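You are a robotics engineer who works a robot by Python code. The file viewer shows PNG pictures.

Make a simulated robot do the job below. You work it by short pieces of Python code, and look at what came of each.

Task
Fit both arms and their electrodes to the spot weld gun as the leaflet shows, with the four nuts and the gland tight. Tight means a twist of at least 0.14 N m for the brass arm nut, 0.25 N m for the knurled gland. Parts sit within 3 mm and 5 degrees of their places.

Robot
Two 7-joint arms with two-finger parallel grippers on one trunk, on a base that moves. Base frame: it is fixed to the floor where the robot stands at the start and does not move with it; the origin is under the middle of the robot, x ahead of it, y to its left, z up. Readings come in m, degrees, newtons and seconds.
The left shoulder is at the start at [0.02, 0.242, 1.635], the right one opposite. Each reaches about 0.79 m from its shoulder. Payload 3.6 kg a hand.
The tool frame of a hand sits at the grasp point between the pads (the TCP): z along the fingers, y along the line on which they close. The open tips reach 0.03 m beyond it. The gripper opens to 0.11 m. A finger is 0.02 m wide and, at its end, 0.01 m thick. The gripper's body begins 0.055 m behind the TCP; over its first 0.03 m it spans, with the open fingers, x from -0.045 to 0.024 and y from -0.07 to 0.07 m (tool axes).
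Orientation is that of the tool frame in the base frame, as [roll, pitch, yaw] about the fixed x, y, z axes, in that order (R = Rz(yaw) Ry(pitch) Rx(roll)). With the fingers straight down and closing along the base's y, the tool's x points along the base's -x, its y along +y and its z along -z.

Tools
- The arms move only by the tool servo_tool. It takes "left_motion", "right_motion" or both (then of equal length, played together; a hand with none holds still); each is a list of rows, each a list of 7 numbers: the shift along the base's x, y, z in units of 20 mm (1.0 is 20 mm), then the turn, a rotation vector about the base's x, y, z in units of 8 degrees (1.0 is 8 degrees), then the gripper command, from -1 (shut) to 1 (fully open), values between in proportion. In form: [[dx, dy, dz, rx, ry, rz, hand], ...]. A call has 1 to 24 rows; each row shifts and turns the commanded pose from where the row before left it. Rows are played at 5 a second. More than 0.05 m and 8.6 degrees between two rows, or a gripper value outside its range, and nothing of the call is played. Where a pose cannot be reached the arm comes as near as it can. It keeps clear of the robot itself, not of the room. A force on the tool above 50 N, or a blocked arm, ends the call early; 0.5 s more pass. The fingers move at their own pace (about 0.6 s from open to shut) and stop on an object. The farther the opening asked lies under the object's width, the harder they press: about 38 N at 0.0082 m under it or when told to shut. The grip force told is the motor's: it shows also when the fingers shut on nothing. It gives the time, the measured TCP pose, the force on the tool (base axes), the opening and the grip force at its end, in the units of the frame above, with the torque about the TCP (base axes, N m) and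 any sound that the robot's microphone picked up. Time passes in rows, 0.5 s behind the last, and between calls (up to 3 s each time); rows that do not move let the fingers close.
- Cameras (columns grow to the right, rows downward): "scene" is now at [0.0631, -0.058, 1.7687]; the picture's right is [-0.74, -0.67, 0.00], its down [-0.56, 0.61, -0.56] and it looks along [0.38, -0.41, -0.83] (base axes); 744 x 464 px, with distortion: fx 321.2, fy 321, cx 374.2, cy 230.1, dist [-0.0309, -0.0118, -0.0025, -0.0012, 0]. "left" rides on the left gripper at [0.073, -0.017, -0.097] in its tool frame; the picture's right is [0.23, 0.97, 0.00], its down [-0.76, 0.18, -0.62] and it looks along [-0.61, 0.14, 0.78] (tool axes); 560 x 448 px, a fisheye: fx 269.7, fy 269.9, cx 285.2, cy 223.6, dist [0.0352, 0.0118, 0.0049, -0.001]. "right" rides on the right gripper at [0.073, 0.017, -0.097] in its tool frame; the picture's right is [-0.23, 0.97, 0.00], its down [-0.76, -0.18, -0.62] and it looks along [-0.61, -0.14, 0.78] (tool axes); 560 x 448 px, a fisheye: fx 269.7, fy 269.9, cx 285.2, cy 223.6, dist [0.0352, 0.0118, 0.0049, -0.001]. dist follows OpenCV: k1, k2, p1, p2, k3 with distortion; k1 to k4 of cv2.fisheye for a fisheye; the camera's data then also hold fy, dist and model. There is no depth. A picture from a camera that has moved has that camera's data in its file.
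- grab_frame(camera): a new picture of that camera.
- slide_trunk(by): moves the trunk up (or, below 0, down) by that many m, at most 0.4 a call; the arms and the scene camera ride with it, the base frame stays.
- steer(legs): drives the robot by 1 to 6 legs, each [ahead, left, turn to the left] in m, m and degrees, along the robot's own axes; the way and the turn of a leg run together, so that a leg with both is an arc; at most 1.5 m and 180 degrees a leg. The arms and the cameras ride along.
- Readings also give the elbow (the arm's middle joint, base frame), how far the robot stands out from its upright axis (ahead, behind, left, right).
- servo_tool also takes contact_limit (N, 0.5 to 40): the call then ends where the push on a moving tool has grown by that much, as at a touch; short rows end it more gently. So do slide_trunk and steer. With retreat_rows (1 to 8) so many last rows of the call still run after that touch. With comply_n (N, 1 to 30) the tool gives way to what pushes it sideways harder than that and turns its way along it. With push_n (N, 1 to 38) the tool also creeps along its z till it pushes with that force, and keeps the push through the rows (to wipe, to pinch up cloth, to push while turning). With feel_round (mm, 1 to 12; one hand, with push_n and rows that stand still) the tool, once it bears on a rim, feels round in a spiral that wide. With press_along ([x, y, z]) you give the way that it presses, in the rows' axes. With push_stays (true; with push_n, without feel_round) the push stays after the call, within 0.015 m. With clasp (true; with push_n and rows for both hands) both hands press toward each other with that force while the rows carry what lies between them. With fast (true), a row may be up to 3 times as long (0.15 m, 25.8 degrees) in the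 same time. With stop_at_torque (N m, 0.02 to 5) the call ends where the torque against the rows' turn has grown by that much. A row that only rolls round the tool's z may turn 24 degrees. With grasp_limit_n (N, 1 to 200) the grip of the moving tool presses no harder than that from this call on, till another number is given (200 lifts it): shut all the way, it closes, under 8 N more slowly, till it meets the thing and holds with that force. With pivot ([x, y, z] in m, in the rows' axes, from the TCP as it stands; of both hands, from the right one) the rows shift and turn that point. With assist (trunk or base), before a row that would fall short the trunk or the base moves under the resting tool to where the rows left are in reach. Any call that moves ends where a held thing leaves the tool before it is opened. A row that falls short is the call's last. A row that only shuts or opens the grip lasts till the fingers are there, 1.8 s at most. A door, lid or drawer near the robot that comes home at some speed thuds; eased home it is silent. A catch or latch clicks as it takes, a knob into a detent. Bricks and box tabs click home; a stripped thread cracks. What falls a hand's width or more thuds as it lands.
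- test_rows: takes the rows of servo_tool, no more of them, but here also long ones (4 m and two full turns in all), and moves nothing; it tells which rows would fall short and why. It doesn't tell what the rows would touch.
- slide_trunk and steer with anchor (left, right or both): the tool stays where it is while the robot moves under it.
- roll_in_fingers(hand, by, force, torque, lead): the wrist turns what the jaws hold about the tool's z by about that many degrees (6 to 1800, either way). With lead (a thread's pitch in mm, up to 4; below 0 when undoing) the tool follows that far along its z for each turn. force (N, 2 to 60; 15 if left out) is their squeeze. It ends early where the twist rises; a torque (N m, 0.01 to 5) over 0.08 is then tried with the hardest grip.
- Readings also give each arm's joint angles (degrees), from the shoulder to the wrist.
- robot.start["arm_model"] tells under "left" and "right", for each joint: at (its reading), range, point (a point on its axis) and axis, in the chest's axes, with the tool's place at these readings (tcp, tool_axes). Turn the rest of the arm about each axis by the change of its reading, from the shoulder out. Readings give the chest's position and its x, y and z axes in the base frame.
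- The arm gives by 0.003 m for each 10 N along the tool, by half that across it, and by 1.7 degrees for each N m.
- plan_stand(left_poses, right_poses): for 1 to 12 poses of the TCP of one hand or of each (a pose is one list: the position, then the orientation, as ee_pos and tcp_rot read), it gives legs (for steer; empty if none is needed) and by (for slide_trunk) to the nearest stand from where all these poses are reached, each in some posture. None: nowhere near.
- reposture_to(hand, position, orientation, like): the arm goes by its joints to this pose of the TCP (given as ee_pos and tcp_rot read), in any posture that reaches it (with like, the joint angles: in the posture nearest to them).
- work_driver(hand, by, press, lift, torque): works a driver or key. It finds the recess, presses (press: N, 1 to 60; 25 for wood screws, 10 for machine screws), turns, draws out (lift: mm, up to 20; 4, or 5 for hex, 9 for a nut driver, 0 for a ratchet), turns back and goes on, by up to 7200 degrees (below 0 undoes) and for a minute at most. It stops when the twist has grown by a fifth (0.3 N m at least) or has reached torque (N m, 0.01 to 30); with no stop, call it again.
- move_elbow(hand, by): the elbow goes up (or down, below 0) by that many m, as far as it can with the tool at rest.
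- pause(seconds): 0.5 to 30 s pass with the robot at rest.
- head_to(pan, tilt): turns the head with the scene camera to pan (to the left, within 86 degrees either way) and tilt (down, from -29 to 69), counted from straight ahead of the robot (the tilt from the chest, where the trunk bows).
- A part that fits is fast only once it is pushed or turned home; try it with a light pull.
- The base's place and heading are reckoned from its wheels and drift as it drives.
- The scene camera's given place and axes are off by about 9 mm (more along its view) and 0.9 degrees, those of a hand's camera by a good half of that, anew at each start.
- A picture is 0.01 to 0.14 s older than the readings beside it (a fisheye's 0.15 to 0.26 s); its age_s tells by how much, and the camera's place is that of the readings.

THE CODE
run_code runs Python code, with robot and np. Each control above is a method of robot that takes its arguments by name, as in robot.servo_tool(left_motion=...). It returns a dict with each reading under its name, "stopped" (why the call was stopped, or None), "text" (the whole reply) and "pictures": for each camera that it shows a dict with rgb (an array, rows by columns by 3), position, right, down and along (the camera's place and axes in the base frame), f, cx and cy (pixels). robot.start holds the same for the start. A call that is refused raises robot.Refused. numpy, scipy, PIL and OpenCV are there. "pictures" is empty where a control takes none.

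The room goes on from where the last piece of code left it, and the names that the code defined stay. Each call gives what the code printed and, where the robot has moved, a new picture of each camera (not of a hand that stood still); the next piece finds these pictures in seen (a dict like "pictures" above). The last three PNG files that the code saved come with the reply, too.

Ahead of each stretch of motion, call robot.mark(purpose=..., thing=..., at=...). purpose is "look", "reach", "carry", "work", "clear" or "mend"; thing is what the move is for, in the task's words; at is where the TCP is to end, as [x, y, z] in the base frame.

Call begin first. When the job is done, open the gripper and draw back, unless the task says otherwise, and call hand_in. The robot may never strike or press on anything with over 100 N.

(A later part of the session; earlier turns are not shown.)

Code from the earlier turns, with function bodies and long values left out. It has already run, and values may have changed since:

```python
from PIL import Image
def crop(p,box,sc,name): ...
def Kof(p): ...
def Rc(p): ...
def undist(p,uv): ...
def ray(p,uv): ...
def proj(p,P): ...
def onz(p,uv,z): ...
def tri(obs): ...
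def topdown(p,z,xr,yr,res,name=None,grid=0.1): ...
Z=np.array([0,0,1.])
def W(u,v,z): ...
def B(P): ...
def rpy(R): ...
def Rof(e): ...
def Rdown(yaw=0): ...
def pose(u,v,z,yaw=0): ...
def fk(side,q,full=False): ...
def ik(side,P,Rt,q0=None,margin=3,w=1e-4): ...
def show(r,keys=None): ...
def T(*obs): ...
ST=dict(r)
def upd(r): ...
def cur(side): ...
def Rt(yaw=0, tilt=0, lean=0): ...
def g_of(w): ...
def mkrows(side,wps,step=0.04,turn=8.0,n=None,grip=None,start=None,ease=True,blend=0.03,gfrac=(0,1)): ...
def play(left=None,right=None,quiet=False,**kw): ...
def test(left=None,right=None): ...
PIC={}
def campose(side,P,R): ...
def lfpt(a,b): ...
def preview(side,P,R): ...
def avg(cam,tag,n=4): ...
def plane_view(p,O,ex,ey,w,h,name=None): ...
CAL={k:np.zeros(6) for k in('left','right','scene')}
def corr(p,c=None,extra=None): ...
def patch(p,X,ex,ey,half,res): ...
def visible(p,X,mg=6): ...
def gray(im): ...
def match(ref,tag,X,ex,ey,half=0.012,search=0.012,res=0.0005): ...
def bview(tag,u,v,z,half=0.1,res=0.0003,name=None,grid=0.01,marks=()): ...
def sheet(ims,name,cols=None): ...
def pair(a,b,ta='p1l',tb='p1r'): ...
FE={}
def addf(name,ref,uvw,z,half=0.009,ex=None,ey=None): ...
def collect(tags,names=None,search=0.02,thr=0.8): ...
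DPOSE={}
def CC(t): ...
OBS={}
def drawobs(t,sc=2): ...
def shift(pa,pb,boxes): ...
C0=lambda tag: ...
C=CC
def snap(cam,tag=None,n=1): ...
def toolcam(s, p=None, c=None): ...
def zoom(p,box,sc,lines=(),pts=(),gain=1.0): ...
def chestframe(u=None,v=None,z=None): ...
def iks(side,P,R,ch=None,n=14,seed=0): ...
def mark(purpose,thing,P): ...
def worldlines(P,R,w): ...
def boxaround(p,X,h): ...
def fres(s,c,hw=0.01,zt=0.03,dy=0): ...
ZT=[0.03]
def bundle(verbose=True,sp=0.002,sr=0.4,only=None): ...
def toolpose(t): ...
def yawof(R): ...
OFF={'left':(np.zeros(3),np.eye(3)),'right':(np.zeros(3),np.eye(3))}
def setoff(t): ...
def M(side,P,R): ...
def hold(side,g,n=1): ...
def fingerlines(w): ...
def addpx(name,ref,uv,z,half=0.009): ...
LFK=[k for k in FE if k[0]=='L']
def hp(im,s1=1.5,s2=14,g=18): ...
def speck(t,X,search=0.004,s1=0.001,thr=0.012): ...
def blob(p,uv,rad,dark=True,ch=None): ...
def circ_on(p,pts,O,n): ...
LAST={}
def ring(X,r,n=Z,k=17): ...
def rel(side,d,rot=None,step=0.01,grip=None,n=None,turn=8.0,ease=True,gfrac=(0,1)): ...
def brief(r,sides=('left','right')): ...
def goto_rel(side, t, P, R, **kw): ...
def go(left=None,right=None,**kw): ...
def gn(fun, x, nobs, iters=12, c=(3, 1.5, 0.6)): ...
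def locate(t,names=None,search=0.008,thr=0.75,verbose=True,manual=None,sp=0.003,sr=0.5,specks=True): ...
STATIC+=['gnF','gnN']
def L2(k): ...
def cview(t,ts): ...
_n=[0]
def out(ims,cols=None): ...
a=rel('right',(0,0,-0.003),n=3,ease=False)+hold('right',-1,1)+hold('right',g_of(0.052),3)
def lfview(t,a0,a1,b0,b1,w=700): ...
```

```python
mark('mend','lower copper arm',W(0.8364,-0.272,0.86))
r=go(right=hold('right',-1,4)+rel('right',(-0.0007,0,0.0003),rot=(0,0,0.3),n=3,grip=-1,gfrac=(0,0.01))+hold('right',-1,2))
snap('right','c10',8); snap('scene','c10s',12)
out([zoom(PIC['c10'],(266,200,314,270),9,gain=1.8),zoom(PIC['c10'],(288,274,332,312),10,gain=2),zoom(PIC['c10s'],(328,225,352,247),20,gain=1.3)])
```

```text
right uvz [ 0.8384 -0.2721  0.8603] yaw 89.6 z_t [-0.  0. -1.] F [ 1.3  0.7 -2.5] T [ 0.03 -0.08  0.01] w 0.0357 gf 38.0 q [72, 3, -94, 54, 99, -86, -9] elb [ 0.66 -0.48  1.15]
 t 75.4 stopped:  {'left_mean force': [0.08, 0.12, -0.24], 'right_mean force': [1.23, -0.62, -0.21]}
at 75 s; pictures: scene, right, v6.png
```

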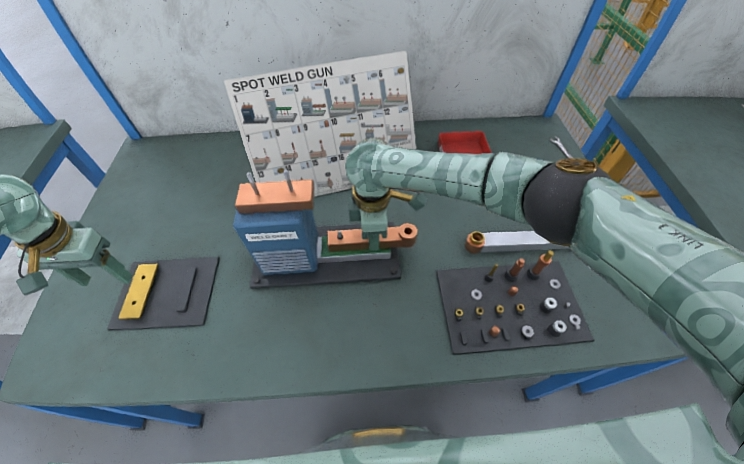

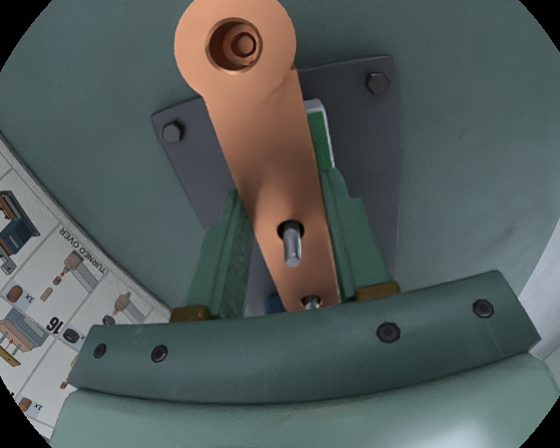

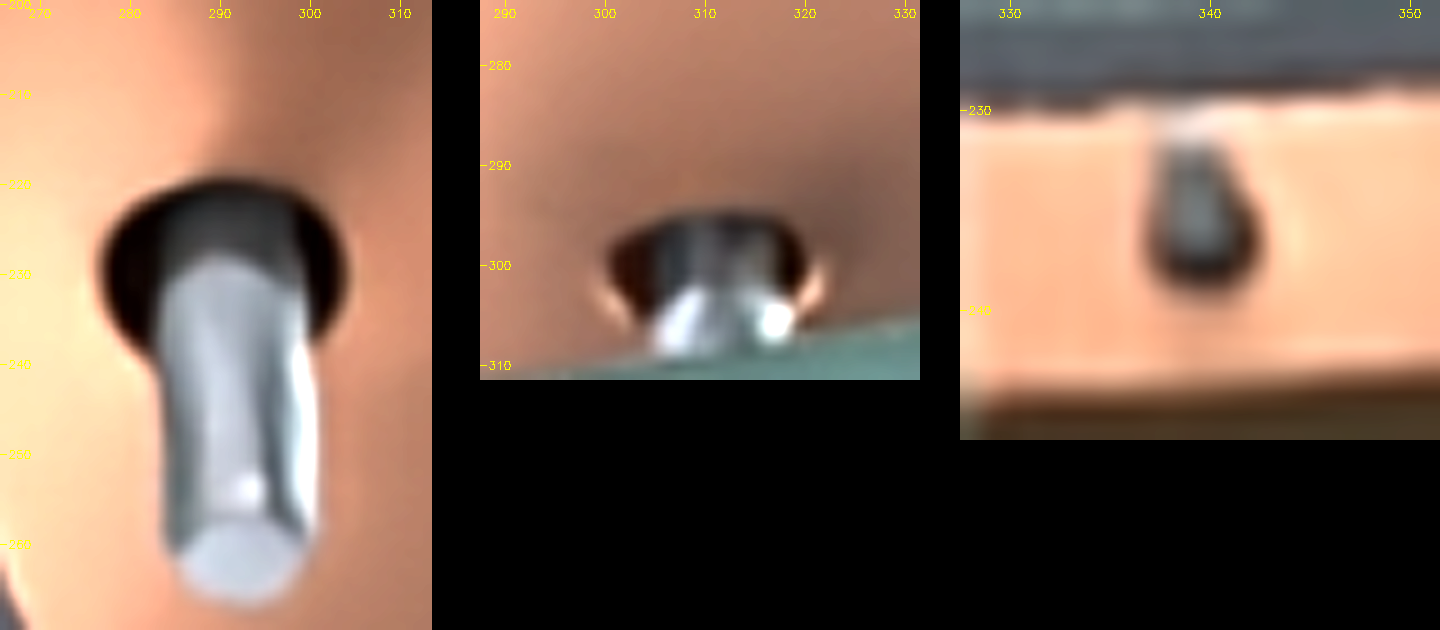

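```python
r=go(right=rel('right',(-0.0011,0,0.0005),n=3)+hold('right',-1,2))
snap('right','c11',8); snap('scene','c11s',12)
out([zoom(PIC['c11'],(266,200,314,270),9,gain=1.8),zoom(PIC['c11'],(288,274,332,312),10,gain=2),zoom(PIC['c11s'],(328,225,352,247),20,gain=1.3)])
```

```text
right uvz [ 0.8368 -0.2711  0.8607] yaw 89.6 z_t [-0.002  0.    -1.   ] F [ 0.9 -1.1 -2.7] T [-0.03 -0.06 -0.01] w 0.0357 gf 37.4 q [72, 3, -94, 54, 99, -87, -9] elb [ 0.66 -0.48  1.15]
 t 76.5 stopped:  {'left_mean force': [-0.05, -0.45, -0.14], 'right_mean force': [0.78, -0.79, -3.15]}
at 77 s; pictures: scene, v7.png
```

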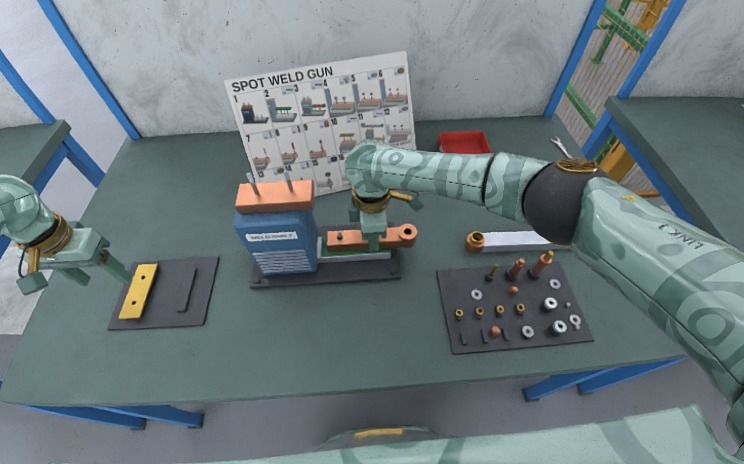

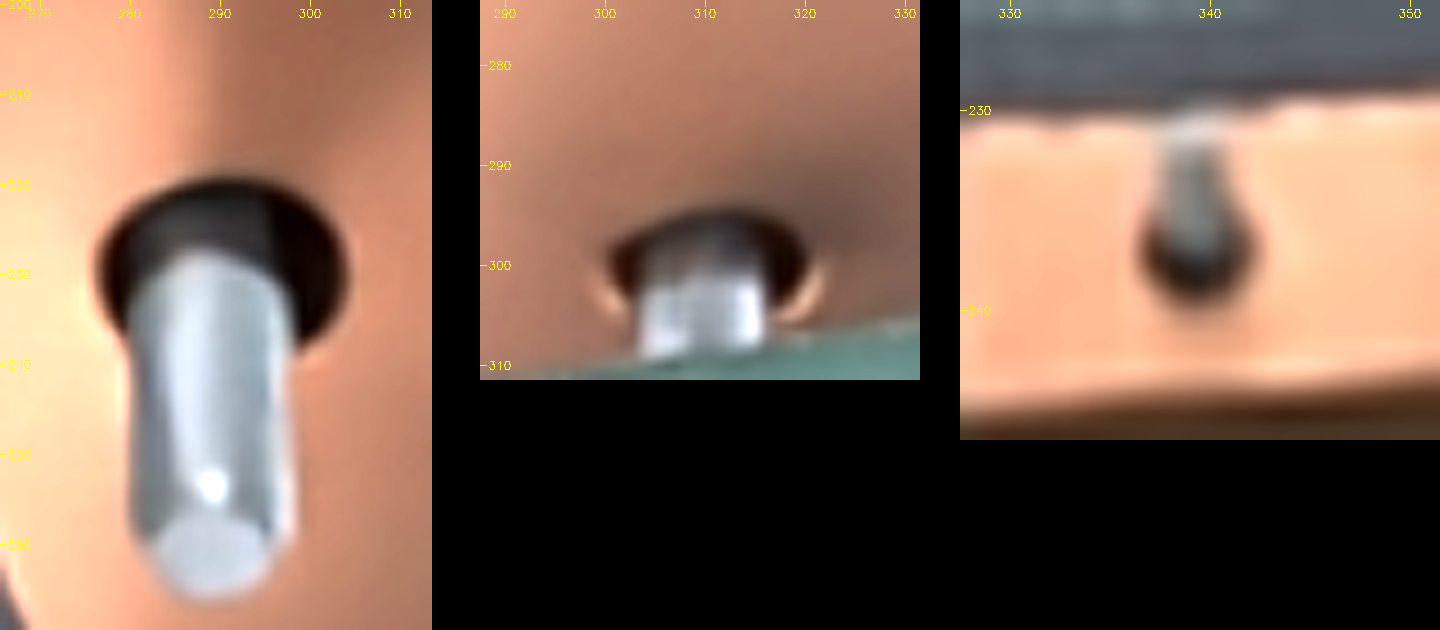

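```python
r=go(right=rel('right',(0.0005,-0.0002,-0.0005),n=2)+hold('right',-1,2)+hold('right',g_of(0.05),3))
snap('right','c12',8); snap('scene','c12s',12)
out([zoom(PIC['c12'],(266,200,314,270),9,gain=1.8),zoom(PIC['c12'],(288,274,332,312),10,gain=2),zoom(PIC['c12s'],(328,225,352,247),20,gain=1.3)])
```

```text
right uvz [ 0.836  -0.2718  0.8597] yaw 89.7 z_t [-0.002 -0.002 -1.   ] F [ 0.6  0.5 -0.1] T [-0.   -0.02  0.03] w 0.0499 gf 0.0 q [72, 3, -94, 55, 99, -87, -9] elb [ 0.66 -0.48  1.14]
 t 78.8 stopped:  {'left_mean force': [-0.09, 0.1, -0.05], 'right_mean force': [0.43, 0.19, -1.15]}
at 79 s; pictures: scene, right, v8.png
```

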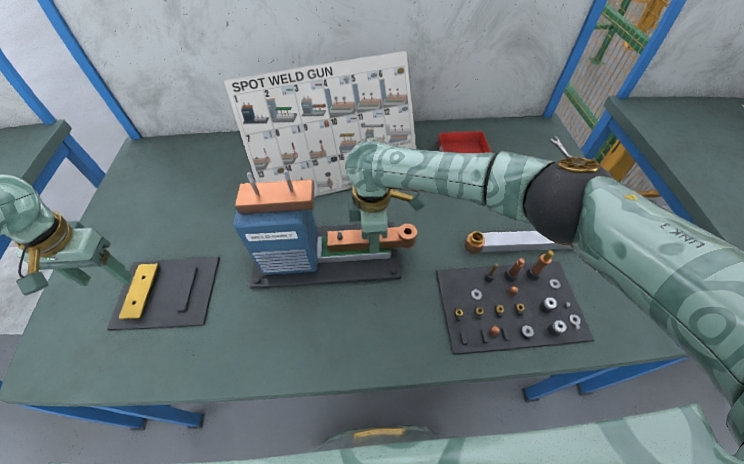

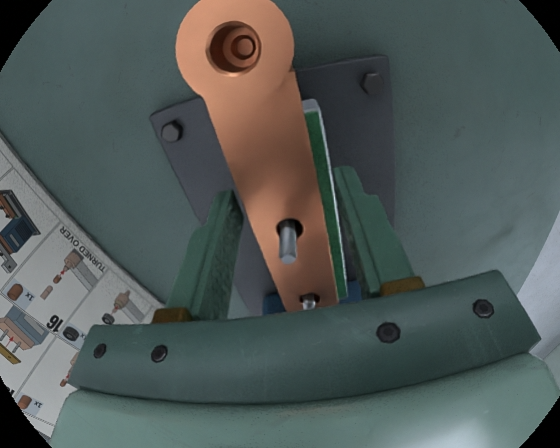

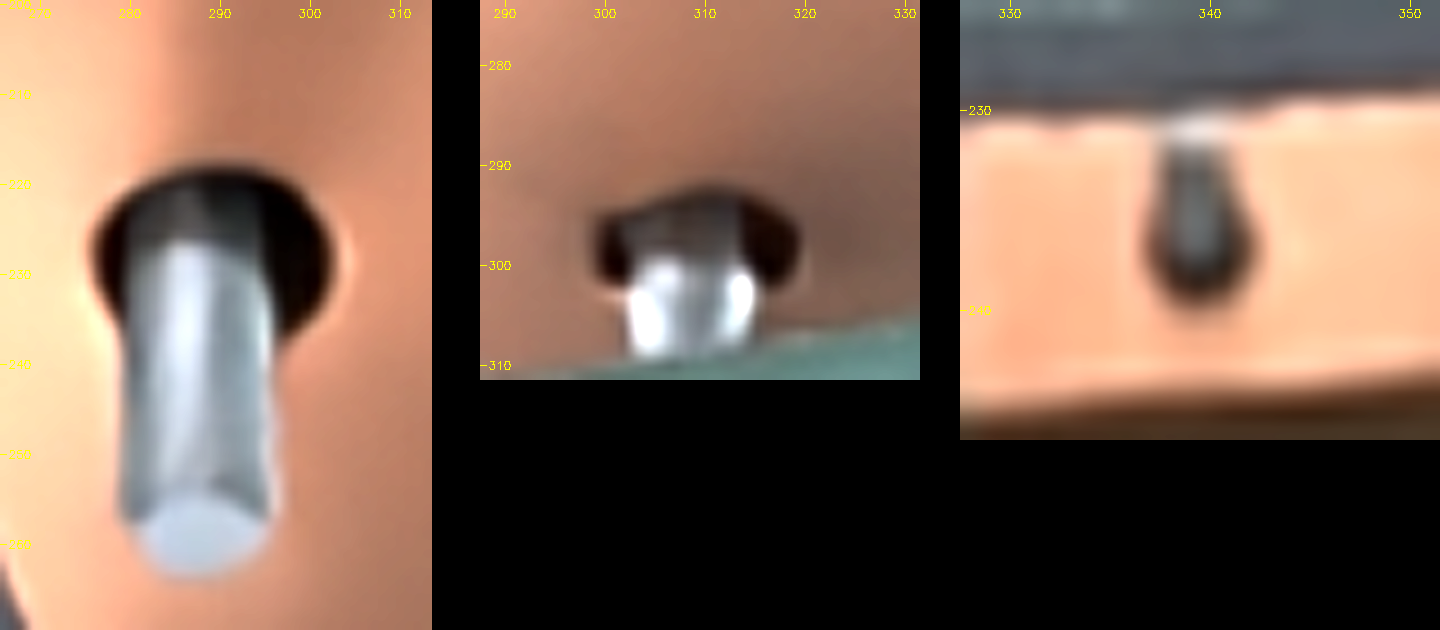

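```python
# scene camera pose from the map
SCN=['mat1','mat2','w1','w2','w3','w4','n1','n2','n3','n4','b1','b2','y1','y2','scF','scN']+LFK
locate('c12s',SCN,search=0.025,thr=0.7,sp=0.01,sr=1.0); print(DPOSE['c12s'][:3]*1e3,np.degrees(DPOSE['c12s'][3:]))
out([zoom(C('c12s'),(460,215,680,320),6)])
out([zoom(C('p1r'),(50,100,270,230),4),zoom(C('p1l'),(0,60,160,160),5),zoom(C('g3r'),(90,0,290,160),4)],2)
```

```text
c12s 34 {'mat1': 0.1, 'mat2': 0.6, 'w1': 0.2, 'w2': 0.2, 'w3': 0.4, 'w4': 0.1, 'n1': 0.1, 'n2': 0.2, 'n3': 0.4, 'n4': 0.1, 'b1': 0.2, 'b2': 0.2, 'y1': 0.3, 'y2': 0.1, 'L00': 0.2, 'L01': 0.1, 'L02': 0.2, 'L11': 0.1, 'L12': 0.2, 'L20': 0.6, 'L21': 0.1, 'L22': 0.1, 'L23': 0.1, 'L30': 0.7, 'L31': 0.1, 'L32': 0.0, 'L33': 0.0, 'L42': 0.0, 'L43': 0.1, 'L52': 0.2, 'L53': 0.1, 'L61': 0.1, 'L62': 0.3, 'L63': 0.1}
[-5.1999 -5.1088 -8.5485] [ 0.3787 -0.9296 -0.0133]
at 79 s; pictures: v9.png, v10.png
```

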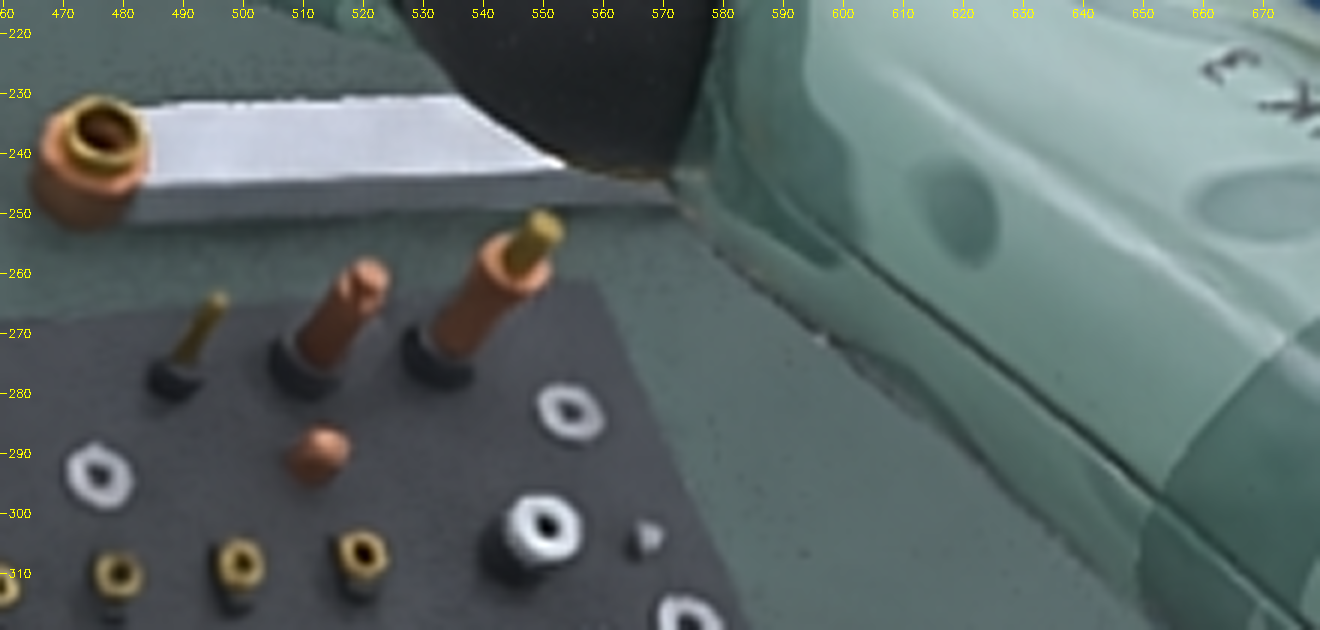

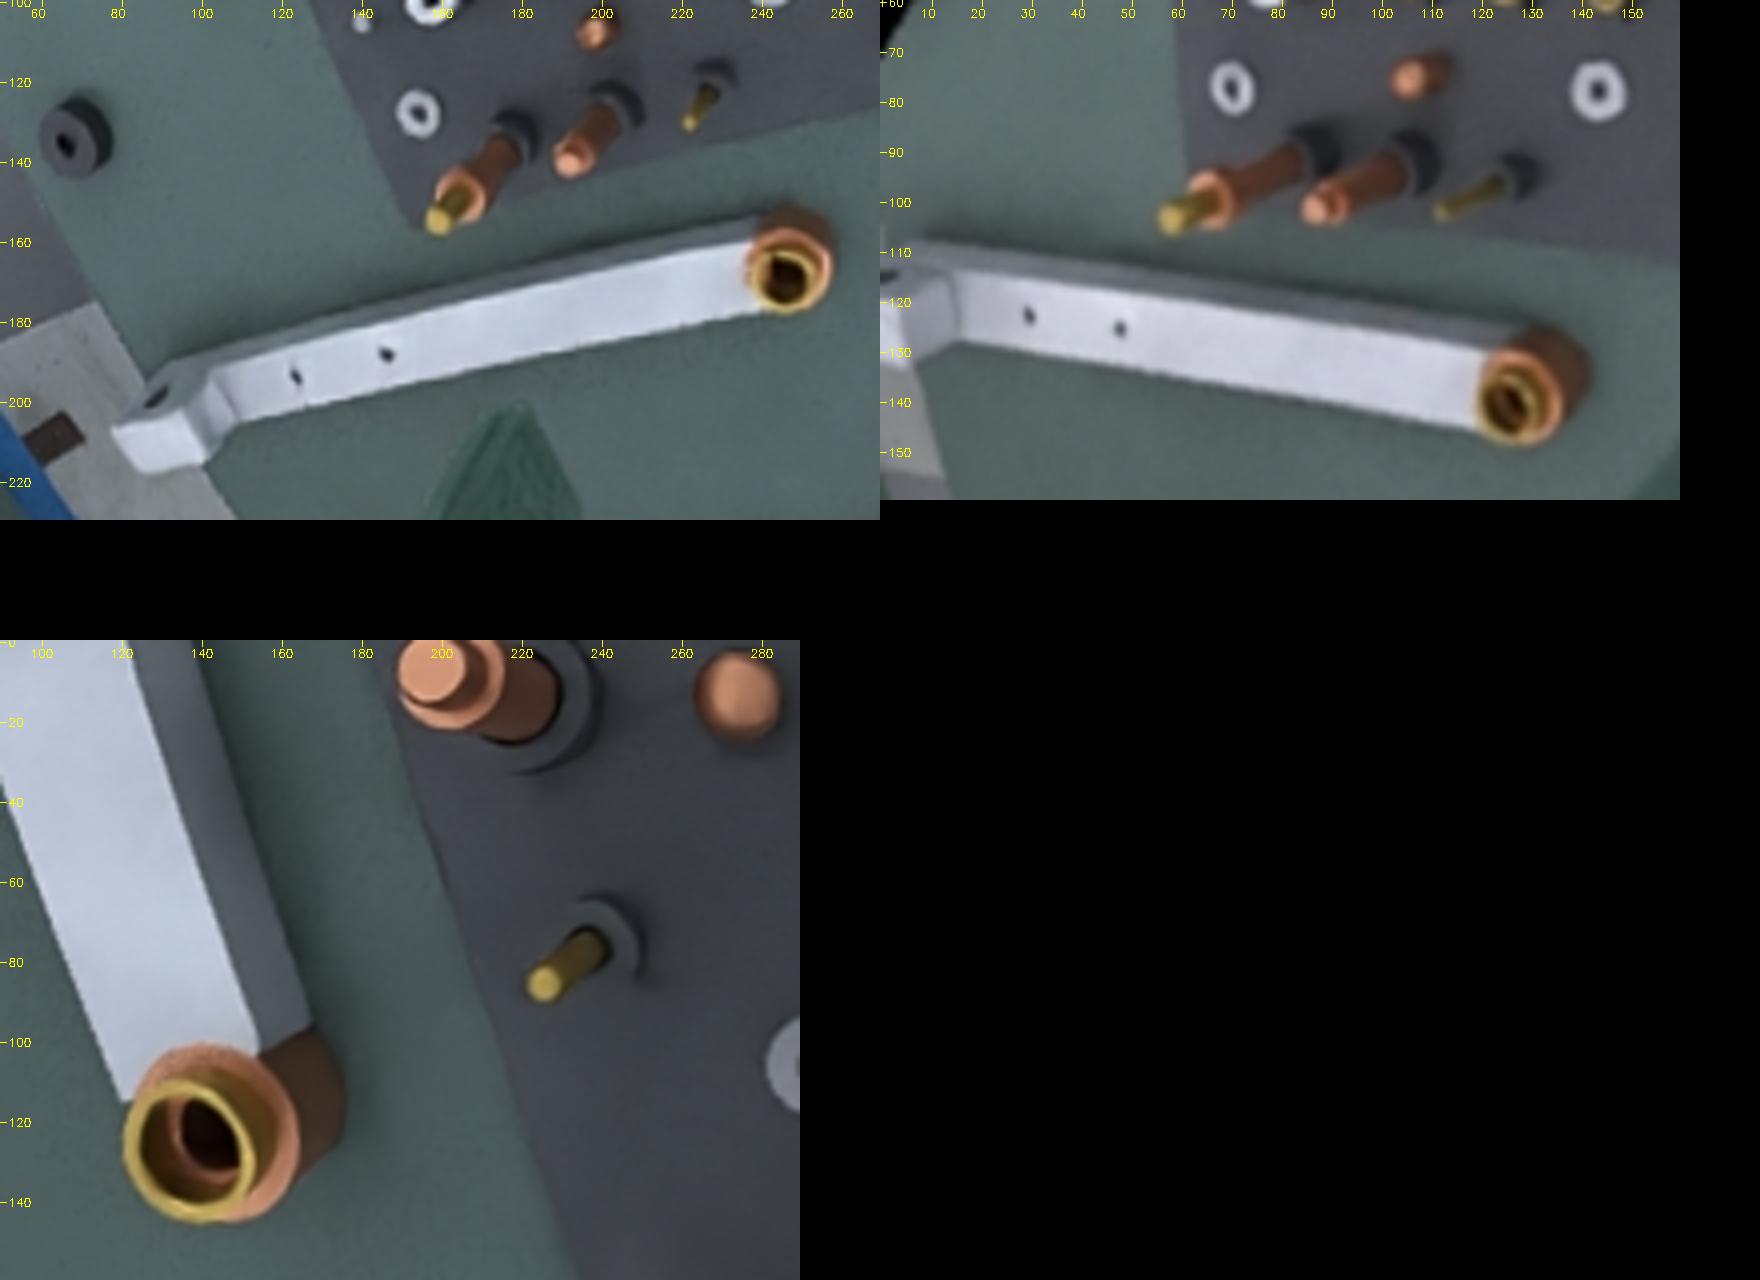

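```python
CAL['scene']=DPOSE['c12s'].copy(); DPOSE['c12s']=np.zeros(6); PIC['c12s']['d0']=np.zeros(6)
def T(**o):
    X,res=tri([(C(t),uv) for t,uv in o.items()]); return B(X),[float(np.abs(x).max()) for x in res]
print('tube top',T(c12s=(496,264),p1r=(221.8,130.4),p1l=(112,102),g3r=(225.6,85.5)))
print('lo shank top',T(c12s=(521,260.3),p1r=(191.8,140),p1l=(87,101.3),g3r=(197.5,7)))
print('up shank top',T(c12s=(550.5,252.5),p1r=(159,154.7),p1l=(57.7,103.3)))
print('up shank collar',T(c12s=(545.5,258.5),p1r=(164.3,148.7),p1l=(65.5,99.7)))
print('cap far',T(c12s=(514,288.5),p1r=(197.8,107.7),p1l=(105,75.5),g3r=(275.5,14)))
print('holder top',T(c12s=(477,236.3),p1r=(245.7,169.5),p1l=(125.3,140.5),g3r=(137.2,127.5)))
print('up holes',T(p1r=(146.2,188.3),p1l=(47.7,125.5),c3s=(568,236)),T(p1r=(123.3,193.7),p1l=(29.5,122.8)))
print('gland',T(p1r=(66.3,135.7),c3s=(655,299.5),p4s=(666,300)))
for k in('b1','b2','w1','w2','w3','w4','n1','n2','n3','n4','mat1','mat2'): print(k,B(FE[k]['X']))
```

```text
tube top (array([ 0.7469, -0.5157,  0.8455]), [0.5, 0.2, 0.2, 0.5])
lo shank top (array([ 0.7466, -0.5651,  0.8542]), [0.3, 0.4, 0.1, 1.1])
up shank top (array([ 0.7463, -0.6155,  0.8786]), [0.1, 0.1, 0.1])
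up shank collar (array([ 0.7459, -0.615 ,  0.8564]), [0.1, 0.1, 0.2])
cap far (array([ 0.7071, -0.5532,  0.8093]), [0.1, 0.2, 0.2, 0.4])
holder top (array([ 0.8336, -0.5055,  0.8197]), [0.4, 0.1, 0.3, 0.1])
up holes (array([ 0.8248, -0.7196,  0.8099]), [0.1, 0.3, 0.3]) (array([ 0.8228, -0.7803,  0.8096]), [0.4, 0.4])
gland (array([ 0.6619, -0.8576,  0.7913]), [1.0, 0.5, 0.7])
b1 [ 0.67   -0.6141  0.8158]
b2 [ 0.6225 -0.6142  0.8143]
w1 [ 0.7102 -0.4787  0.794 ]
w2 [ 0.6227 -0.5555  0.8008]
w3 [ 0.7198 -0.6534  0.7929]
w4 [ 0.6378 -0.6631  0.7925]
n1 [ 0.6711 -0.4305  0.8028]
n2 [ 0.6702 -0.4723  0.8043]
n3 [ 0.6707 -0.5135  0.8049]
n4 [ 0.6707 -0.555   0.8041]
mat1 [ 0.775  -0.4053  0.7848]
mat2 [ 0.5941 -0.406   0.7821]
at 79 s; pictures: none, as the robot has not moved
```

```python
mark('clear','lower copper arm',W(0.825,-0.29,0.925))
p,R=cur('right')
r=go(right=mkrows('right',[(p+W(0,0,0.045),R),(W(0.825,-0.29,0.925),Rt(85))],step=0.025,grip=g_of(0.06)))
snap('right','c13',8)
mark('reach','insulating bush',W(0.6225,-0.614,0.832))
r=go(right=mkrows('right',[(W(0.70,-0.44,0.925),Rt(45)),(W(0.635,-0.59,0.90),Rt(5)),(W(0.6225,-0.614,0.868),Rt(0))],step=0.04,grip=g_of(0.04)))
snap('right','b0',8)
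out([zoom(PIC['c13'],(200,0,380,280),4),zoom(PIC['b0'],(160,90,440,330),4,gain=1.2)])
```

```text
right uvz [ 0.8272 -0.2912  0.9274] yaw 85.3 z_t [ 0.007 -0.002 -1.   ] F [0.3 0.  0.3] T [ 0.    0.   -0.02] w 0.0597 gf 0.0 q [78, 12, -93, 72, 104, -94, 5] elb [ 0.67 -0.53  1.18]
 t 80.1 stopped:  {}
right uvz [ 0.6214 -0.6129  0.8683] yaw -0.2 z_t [ 0.     0.007 -1.   ] F [-0.6  0.6 -0.7] T [0.   0.   0.01] w 0.0448 gf 0.0 q [67, 77, -104, 120, 80, -69, 72] elb [ 0.46 -0.79  1.22]
 t 83.1 stopped:  {}
at 83 s; pictures: scene, right
```

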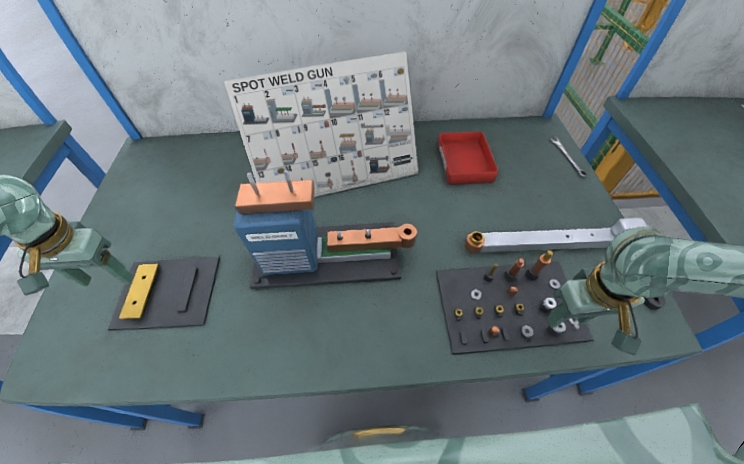

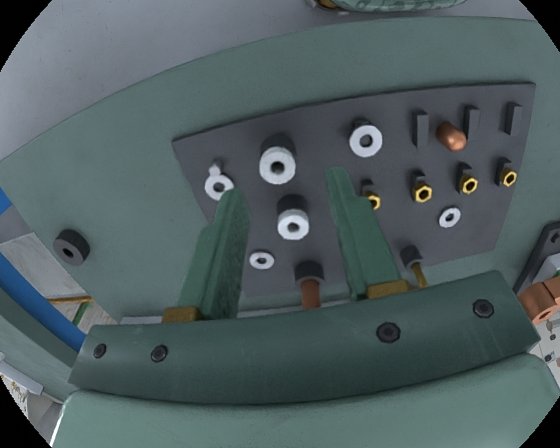

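```python
def out(ims,cols=None):
    _n[0]+=1; name=f'v{_n[0]}.png'
    sheet(ims if isinstance(ims,list) else [ims],name,cols)
    im=Image.open(name)
    if max(im.size)>1900: s=1900/max(im.size); im.resize((int(im.width*s),int(im.height*s)),Image.LANCZOS).save(name)
_mk=mkrows
def mkrows(side,wps,grip=None,gat=0.0,gfrac=None,**kw):
    rows=_mk(side,wps,**kw)
    if grip is not None:
        k=int(gat*len(rows))
        for x in rows[k:]: x[6]=float(grip)
    return rows
MAT=['w1','w2','w3','w4','n1','n2','n3','n4','b1','b2','mat1','mat2']
OFF['right']=(np.zeros(3),np.eye(3))
locate('b0',MAT,search=0.008,thr=0.6)
out([zoom(PIC['b0'],(190,100,400,300),6,gain=1.1)])
out([zoom(PIC['c13'],(200,0,380,280),4),zoom(PIC['b0'],(390,90,540,290),5.5,gain=1.2)])
```

```text
b0 8 {'w2': 0.2, 'w3': 0.4, 'w4': 0.3, 'n1': 0.1, 'n2': 1.3, 'b1': 1.0, 'b2': 0.9, 'mat2': 1.4}
off right [1.4 3.9 1.9] [-0.28 -0.4   0.64]
at 83 s; pictures: v12.png, v13.png
```

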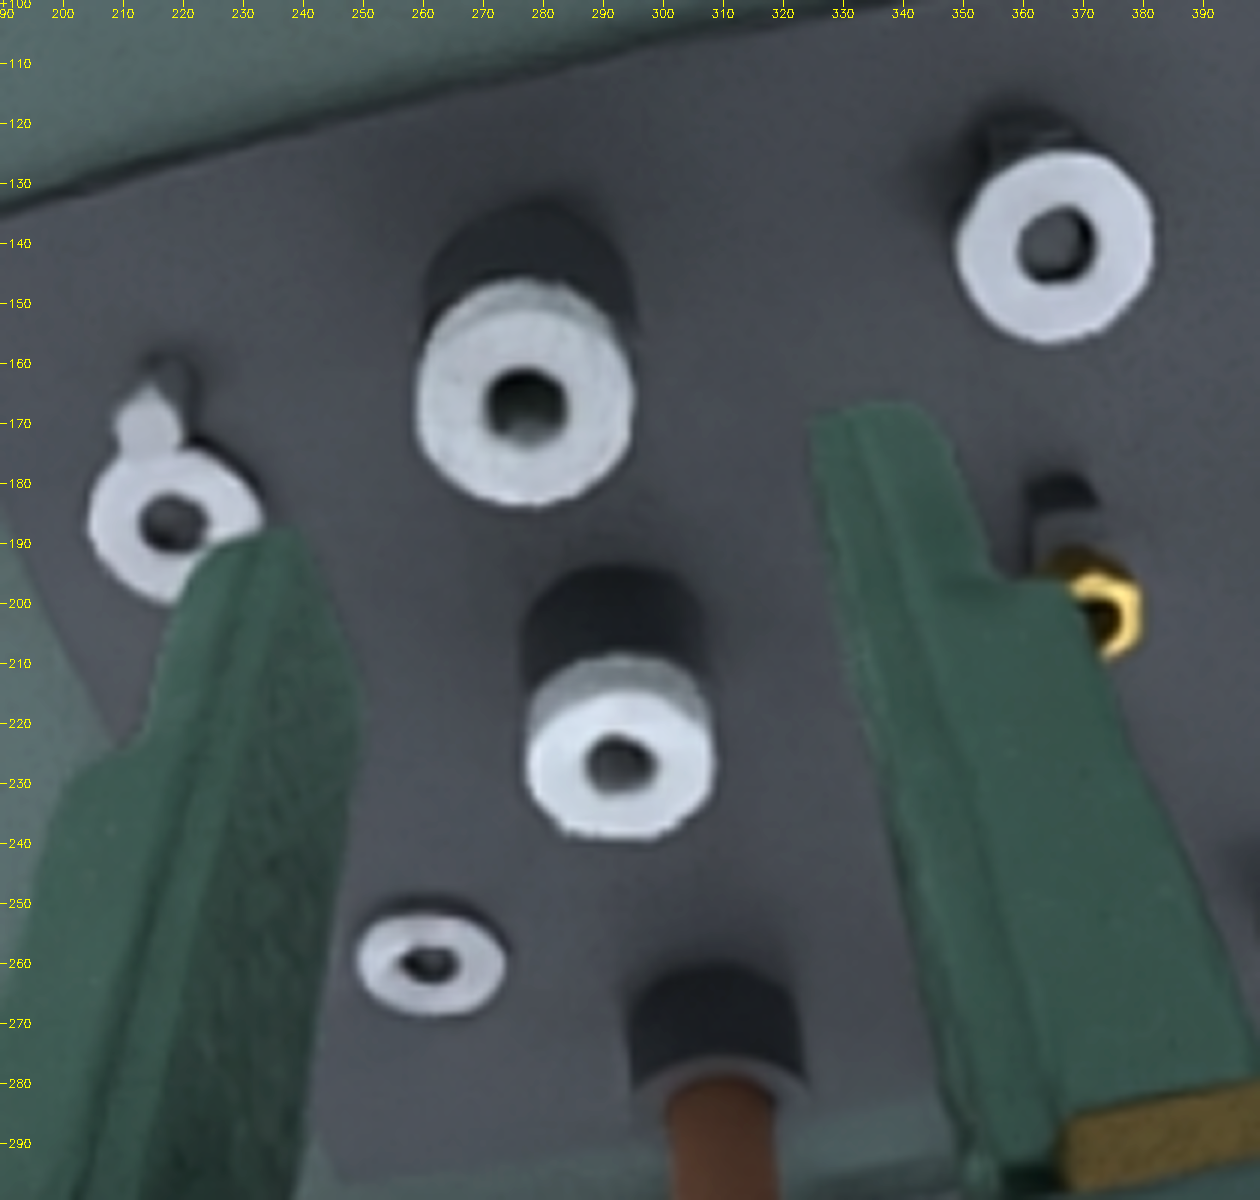

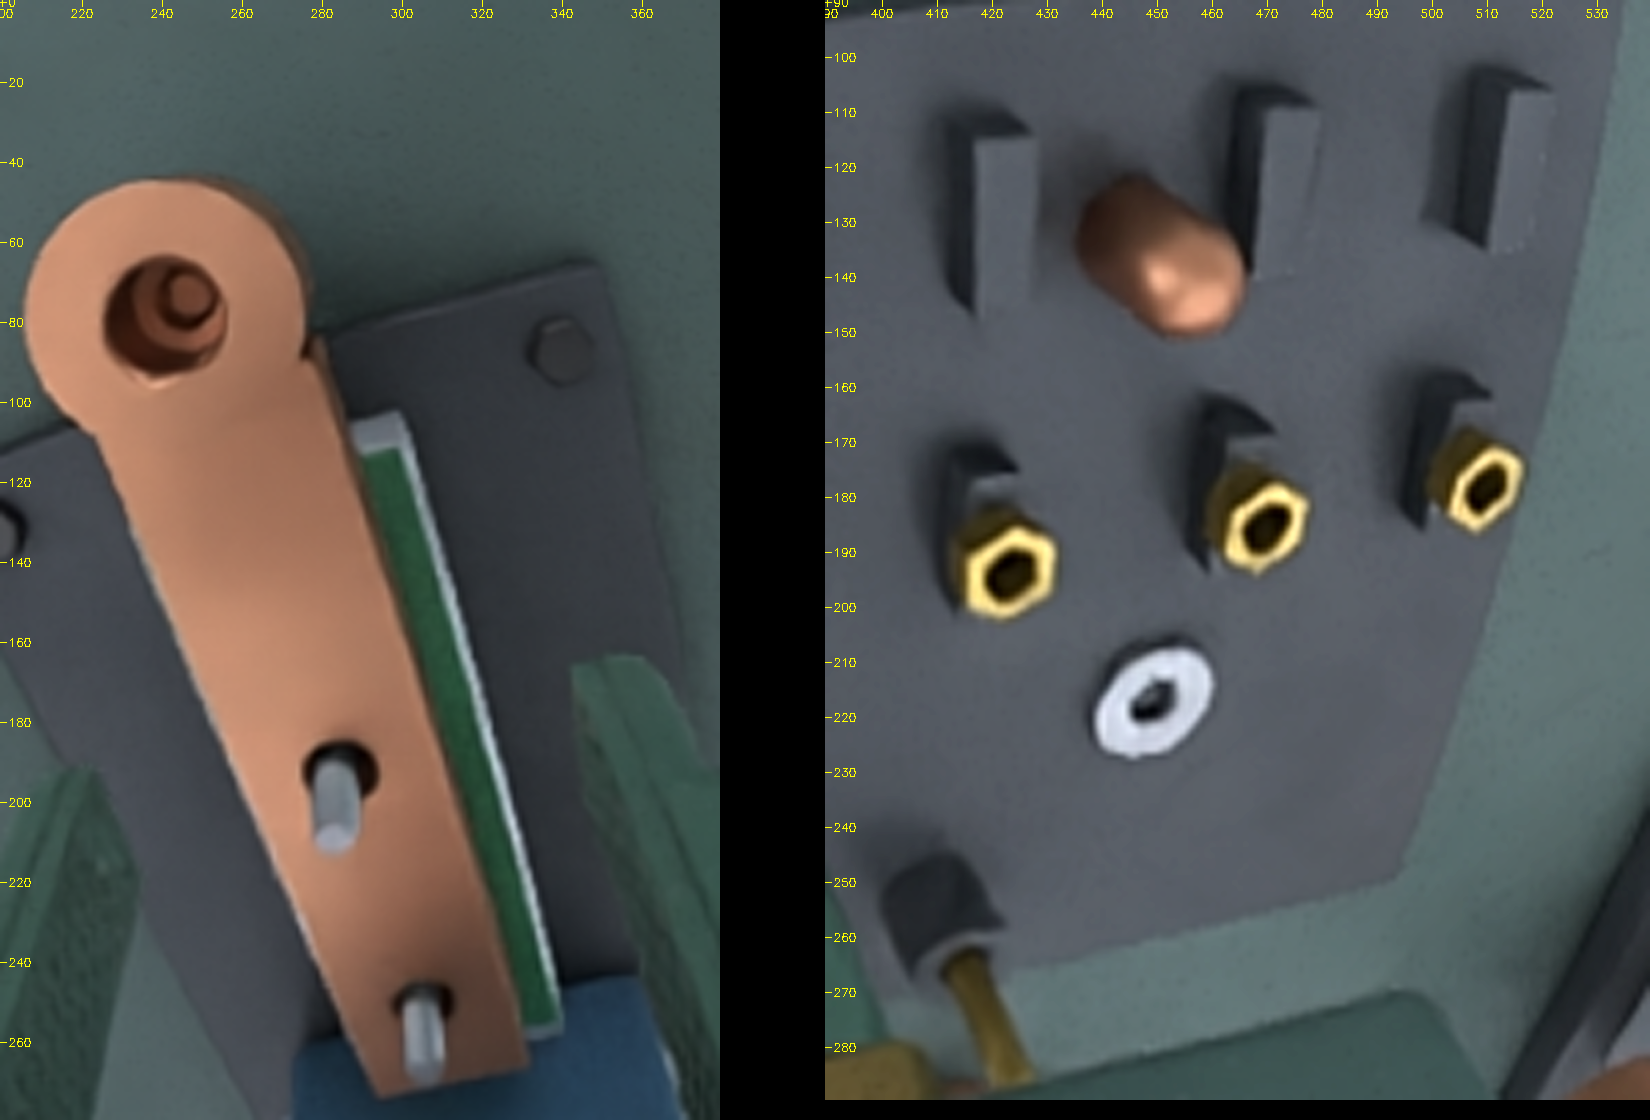

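```python
B0={'b2':(277.1,167.5),'b1':(292.9,226.8),'w2':(365.4,140.3),'w4':(218.3,186.6),'w3':(261.2,260.0),'n3':(423.0,193.7),'n2':(469.6,185.2),'n1':(509.5,178.0),'w1':(449.3,217.0)}
for k,uv in B0.items():
    z=FE[k]['X'][2]; addpx(k,'b0',uv,z,0.011 if k[0]!='n' else 0.008); OBS[k]={}
collect(['p1r','p1l','p7r','p8r','g3r','c12s'],list(B0),search=0.006,thr=0.7)
for k,uv in LAST['c12s'].items():
    if k not in B0: OBS[k]['c12s']=uv
for k in('mat2',): OBS[k]['b0']=LAST['b0'][k]
for t in('g5','g8','g11','c3','c4'):
    for k,uv in LAST[t].items():
        if k in OBS: OBS[k][t]=uv
OBS['sOt']['g11']=np.array([259.4,159.0]); OBS['sIt']['g11']=np.array([255.6,233.8]); OBS['sOt']['c3']=np.array([208.3,218.3])
locate('c13',STATIC)
for k,uv in LAST['c13'].items():
    if k in OBS: OBS[k]['c13']=uv
OBS['sOt']['c13']=np.array([283.2,209.0]); OBS['sIt']['c13']=np.array([305.6,268.0])
addpx('scN','c13',(339.8,87.8),0.797,0.008); OBS['scN']={'c13':FE['scN']['uv'],'g11':np.array([351.6,72.0]),'p6r':np.array([334.7,46.7]),'p7r':np.array([256.1,180.9])}
bundle(only=['b0','c13','c3','c4','g11','c12s'])
for k in list(B0)+['n4','sOt','sIt','scN','scF']: print(k,B(FE[k]['X']),len(OBS[k]))
pc=C('b0'); setoff('b0')
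for k,pts in {'b2':[(258.7,167),(295.2,165),(277,183.9),(277,150.7)],'b1':[(277.2,227),(308.6,227),(293,239.7),(293,214.4)],'w2':[(348.8,141),(382,138),(364,156.6),(367,124.2)],'w3':[(248.9,260),(273.8,260),(262,268.7),(260,251.7)]}.items():
    c,rad=circ_on(pc,np.array(pts,float),FE[k]['X'],Z); print(k,B(c),rad)
print('hole r',circ_on(pc,blob(pc,(277,167.5),11),FE['b2']['X'],Z)[1],circ_on(pc,blob(pc,(365.4,140.3),10),FE['w2']['X'],Z)[1])
```

```text
c13 8 {'L32': 0.1, 'L40': 0.1, 'L41': 0.1, 'L50': 0.1, 'L60': 0.8, 'scF': 0.5, 'k1': 0.3, 'gnN': 3.5}
off right [ 0.2  2.9 -2.7] [-0.26  0.13  0.41]
left [1.7  2.62 6.41] [-0.58  0.03 -0.22] sd [0.39 1.13 1.42] [0.17 0.16 0.12]
right [ 0.37 -1.44  6.17] [0.07 0.02 0.21] sd [0.37 1.09 1.34] [0.14 0.14 0.1 ]
scene [-4.84 -3.75 -9.4 ] [ 0.29 -0.61  0.04] sd [2.66 2.64 2.6 ] [0.35 0.35 0.34]
ZT [np.float64(0.024869793505096112)] 0.0017516987572688454
b0 10 med 0.07 [ 2.5  0.4 -1.3] [-0.29  0.44 -0.31] []
c12s 34 med 0.08 [-0.5 -0.4 -0.4] [ 0.13 -0.27  0.02] []
c13 10 med 0.14 [0.1 0.6 1.7] [ 0.23  0.1  -0.37] []
c3 10 med 0.12 [-0.2 -0.5 -0.6] [0.27 0.18 0.14] []
c4 10 med 0.11 [-0.1  0.1  0.5] [ 0.16 -0.03 -0.04] []
g11 11 med 0.13 [-2.9 -1.2  1.9] [ 0.1   0.08 -0.21] []
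b2 [ 0.6206 -0.6144  0.8146] 4
b1 [ 0.6679 -0.6147  0.8145] 4
w2 [ 0.6201 -0.5565  0.8006] 4
w4 [ 0.6365 -0.6634  0.7914] 4
w3 [ 0.7168 -0.6534  0.7927] 4
n3 [ 0.6683 -0.5149  0.8037] 5
n2 [ 0.6685 -0.473   0.8034] 6
n1 [ 0.6686 -0.4312  0.8034] 7
w1 [ 0.708  -0.4795  0.7918] 7
n4 [ 0.6696 -0.5556  0.8035] 3
sOt [ 0.8365 -0.2613  0.8708] 7
sIt [ 0.837  -0.2015  0.8709] 5
scN [ 0.7746 -0.3117  0.8006] 4
scF [ 0.8984 -0.3118  0.7984] 11
off right [0.2 3.  1. ] [-0.05 -0.34  0.57]
b2 [ 0.6208 -0.6145  0.8146] 0.011133439934587184
b1 [ 0.6686 -0.6148  0.8145] 0.011278667407017327
w2 [ 0.6205 -0.5564  0.8006] 0.011182707758507613
w3 [ 0.7174 -0.6534  0.7927] 0.01121578422466364
hole r 0.004093536531831963 0.0043516592102027405
at 83 s; pictures: none, as the robot has not moved
```

```python
a=goto_rel('right','b0',W(0.6208,-0.6145,0.8095+ZT[0]),Rt(0),step=0.012,grip=g_of(0.036))
r=go(right=a); snap('right','b1_',4)
locate('b1_',['w1','w2','n1','n2','n3','b1','w3'],thr=0.6); P,R=toolpose('b1_'); print('tips',B(P+R[:,2]*ZT[0]))
out([zoom(toolcam('right',PIC['b1_']),(220,130,360,290),6,fingerlines(ST['right_grip_width']))])
```

```text
right uvz [ 0.6195 -0.6191  0.8324] yaw -0.2 z_t [-0.003 -0.002 -1.   ] F [-0.   0.3  0.2] T [0.02 0.02 0.01] w 0.0361 gf 0.0 q [63, 74, -105, 115, 75, -64, 71] elb [ 0.47 -0.79  1.2 ]
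 t 84.2 stopped:  {}
b1_ 4 {'n1': 0.1, 'n2': 0.1, 'b1': 0.1, 'w3': 0.1}
off right [0.5 2.5 3.2] [ 0.06 -0.61  0.26]
tips [ 0.6202 -0.6167  0.8107]
at 84 s; pictures: scene, right, v14.png
```

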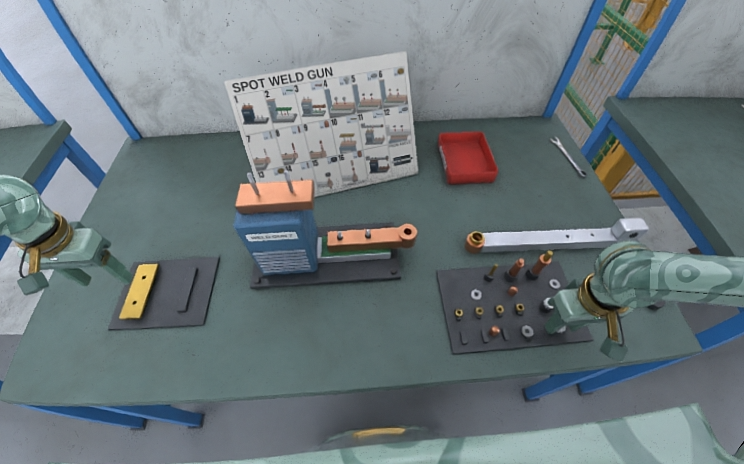

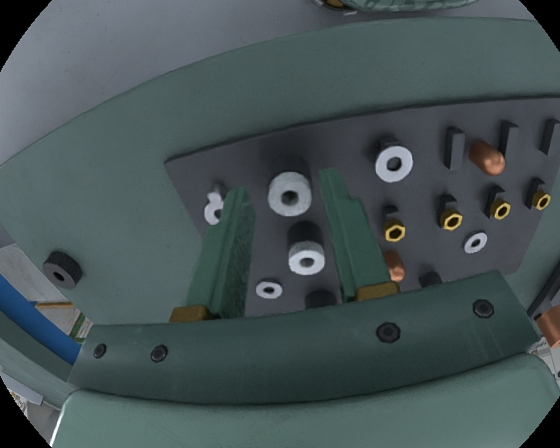

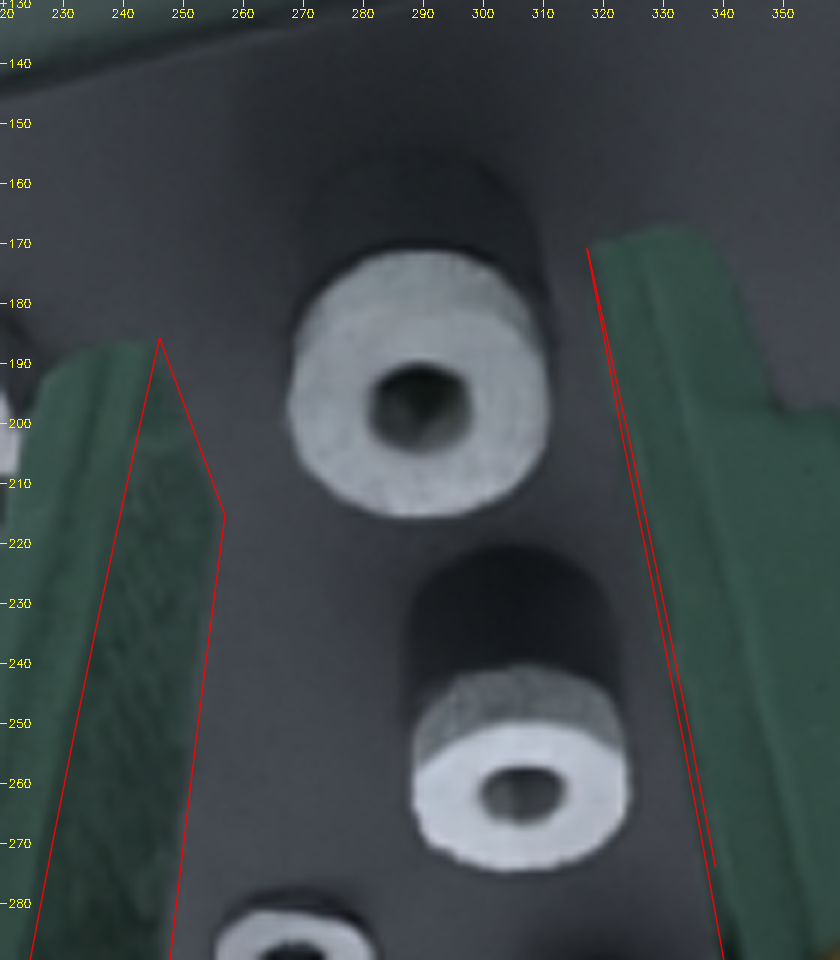

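```python
from scipy.ndimage import map_coordinates,gaussian_filter1d
def basis(p,X,n):
    # e1: horizontal direction pointing from the camera to the thing ("far"), e2 = n x e1
    d=X-p['position']; e1=d-n*(d@n); e1/=np.linalg.norm(e1); return e1,np.cross(n,e1)
def fitcirc(p,X0,n,parts,fixn=False,rng=5,img=None,sd=0.01,iters=3,freeR=False,draw=None):
    # parts: (radius, offset along n, a0, a1, polarity[+1: brighter inside]); angle 0 = far side
    I=gray(p['rgb']) if img is None else img; X=np.array(X0,float); X0=X.copy(); dR=0
    def pts(X,dR=0):
        e1,e2=basis(p,X0,n); o=[];ins=[];pol=[]
        for r_,h,a0,a1,po in parts:
            a=np.radians(np.arange(a0,a1+1,8.0))[:,None]; d=np.cos(a)*e1+np.sin(a)*e2
            o.append(X+h*n+(r_+dR)*d); ins.append(X+h*n+(r_+dR)*d+1e-4*(-np.sin(a)*e1+np.cos(a)*e2)); pol+=[(po,X+h*n)]*len(a)
        return np.vstack(o),np.vstack(ins),pol
    for it in range(iters):
        Pw,Pt,pol=pts(X,dR); uv=proj(p,Pw); tg=proj(p,Pt)-uv; nr=np.c_[tg[:,1],-tg[:,0]]; nr/=np.linalg.norm(nr,axis=1)[:,None]
        cen=proj(p,np.array([c for _,c in pol])); nr*=np.sign(((uv-cen)*nr).sum(1))[:,None]
        R_=rng if it==0 else min(rng,2.0); s=np.arange(-R_-1,R_+1.01,0.2)
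        Q=uv[:,None,:]+nr[:,None,:]*s[None,:,None]
        pr=map_coordinates(I,[Q[...,1],Q[...,0]],order=3,mode='nearest'); g=-gaussian_filter1d(pr,2.5,axis=1,order=1)
        po=np.array([a for a,_ in pol])[:,None]; g=np.where(po==0,np.abs(g),g*po); g[:,:5]=-1e9; g[:,-5:]=-1e9
        j=g.argmax(1); st=g.max(1); E=uv+nr*s[j][:,None]; w0=np.clip(st/np.percentile(st,70),0,1)
        x=np.r_[X,dR]
        for k in range(6):
            def f(x): return ((proj(p,pts(x[:3],x[3])[0])-E)*nr).sum(1)
            f0=f(x); J=np.array([(f(x+np.eye(4)[i]*1e-6)-f0)/1e-6 for i in range(4)]).T
            w=w0/(1+(f0/(1.5 if k<3 else 0.6))**2)/0.5**2
            Pm=np.zeros((4,4)); Pm[:3,:3]=np.eye(3)/0.05**2+np.outer(n,n)/(1e-5 if fixn else sd)**2; Pm[3,3]=1/(0.005 if freeR else 1e-6)**2
            x=x-np.linalg.solve(J.T@(J*w[:,None])+Pm,J.T@(w*f0)+Pm@(x-np.r_[X0,0]))
        X,dR=x[:3],x[3]
    FIT.update(E=E,res=f(x),dR=dR,lines=[ring(X+h*n,r_+dR,n,33) for r_,h,_,_,_ in parts])
    return X
FIT={}
UP=-Z  # "up" in the tool frame for a vertical hand
BUSH=[(0.0112,0,-85,85,1),(0.0042,0,90,270,-1)]
pc=C('b0'); X=fitcirc(pc,FE['b2']['X'],Z,BUSH[:1],fixn=True,freeR=True); print(B(X),FIT['dR'])
RB_=0.0112+FIT['dR']; BUSH=[(RB_,0,-95,95,1),(0.0042,0,90,270,-1)]
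pt=toolcam('right',PIC['b1_']); X=fitcirc(pt,onz(pt,np.array([289.5,197.5]),0.021),UP,BUSH); print('bush in tool',X,np.abs(FIT['res']).mean())
out(zoom(pt,(255,160,325,230),10,FIT['lines'],FIT['E']))
```

```text
[ 0.6209 -0.6146  0.8146] -0.0002712279004291528
bush in tool [0.0016 0.0024 0.0185] 0.22244188870740228
at 84 s; pictures: v15.png
```

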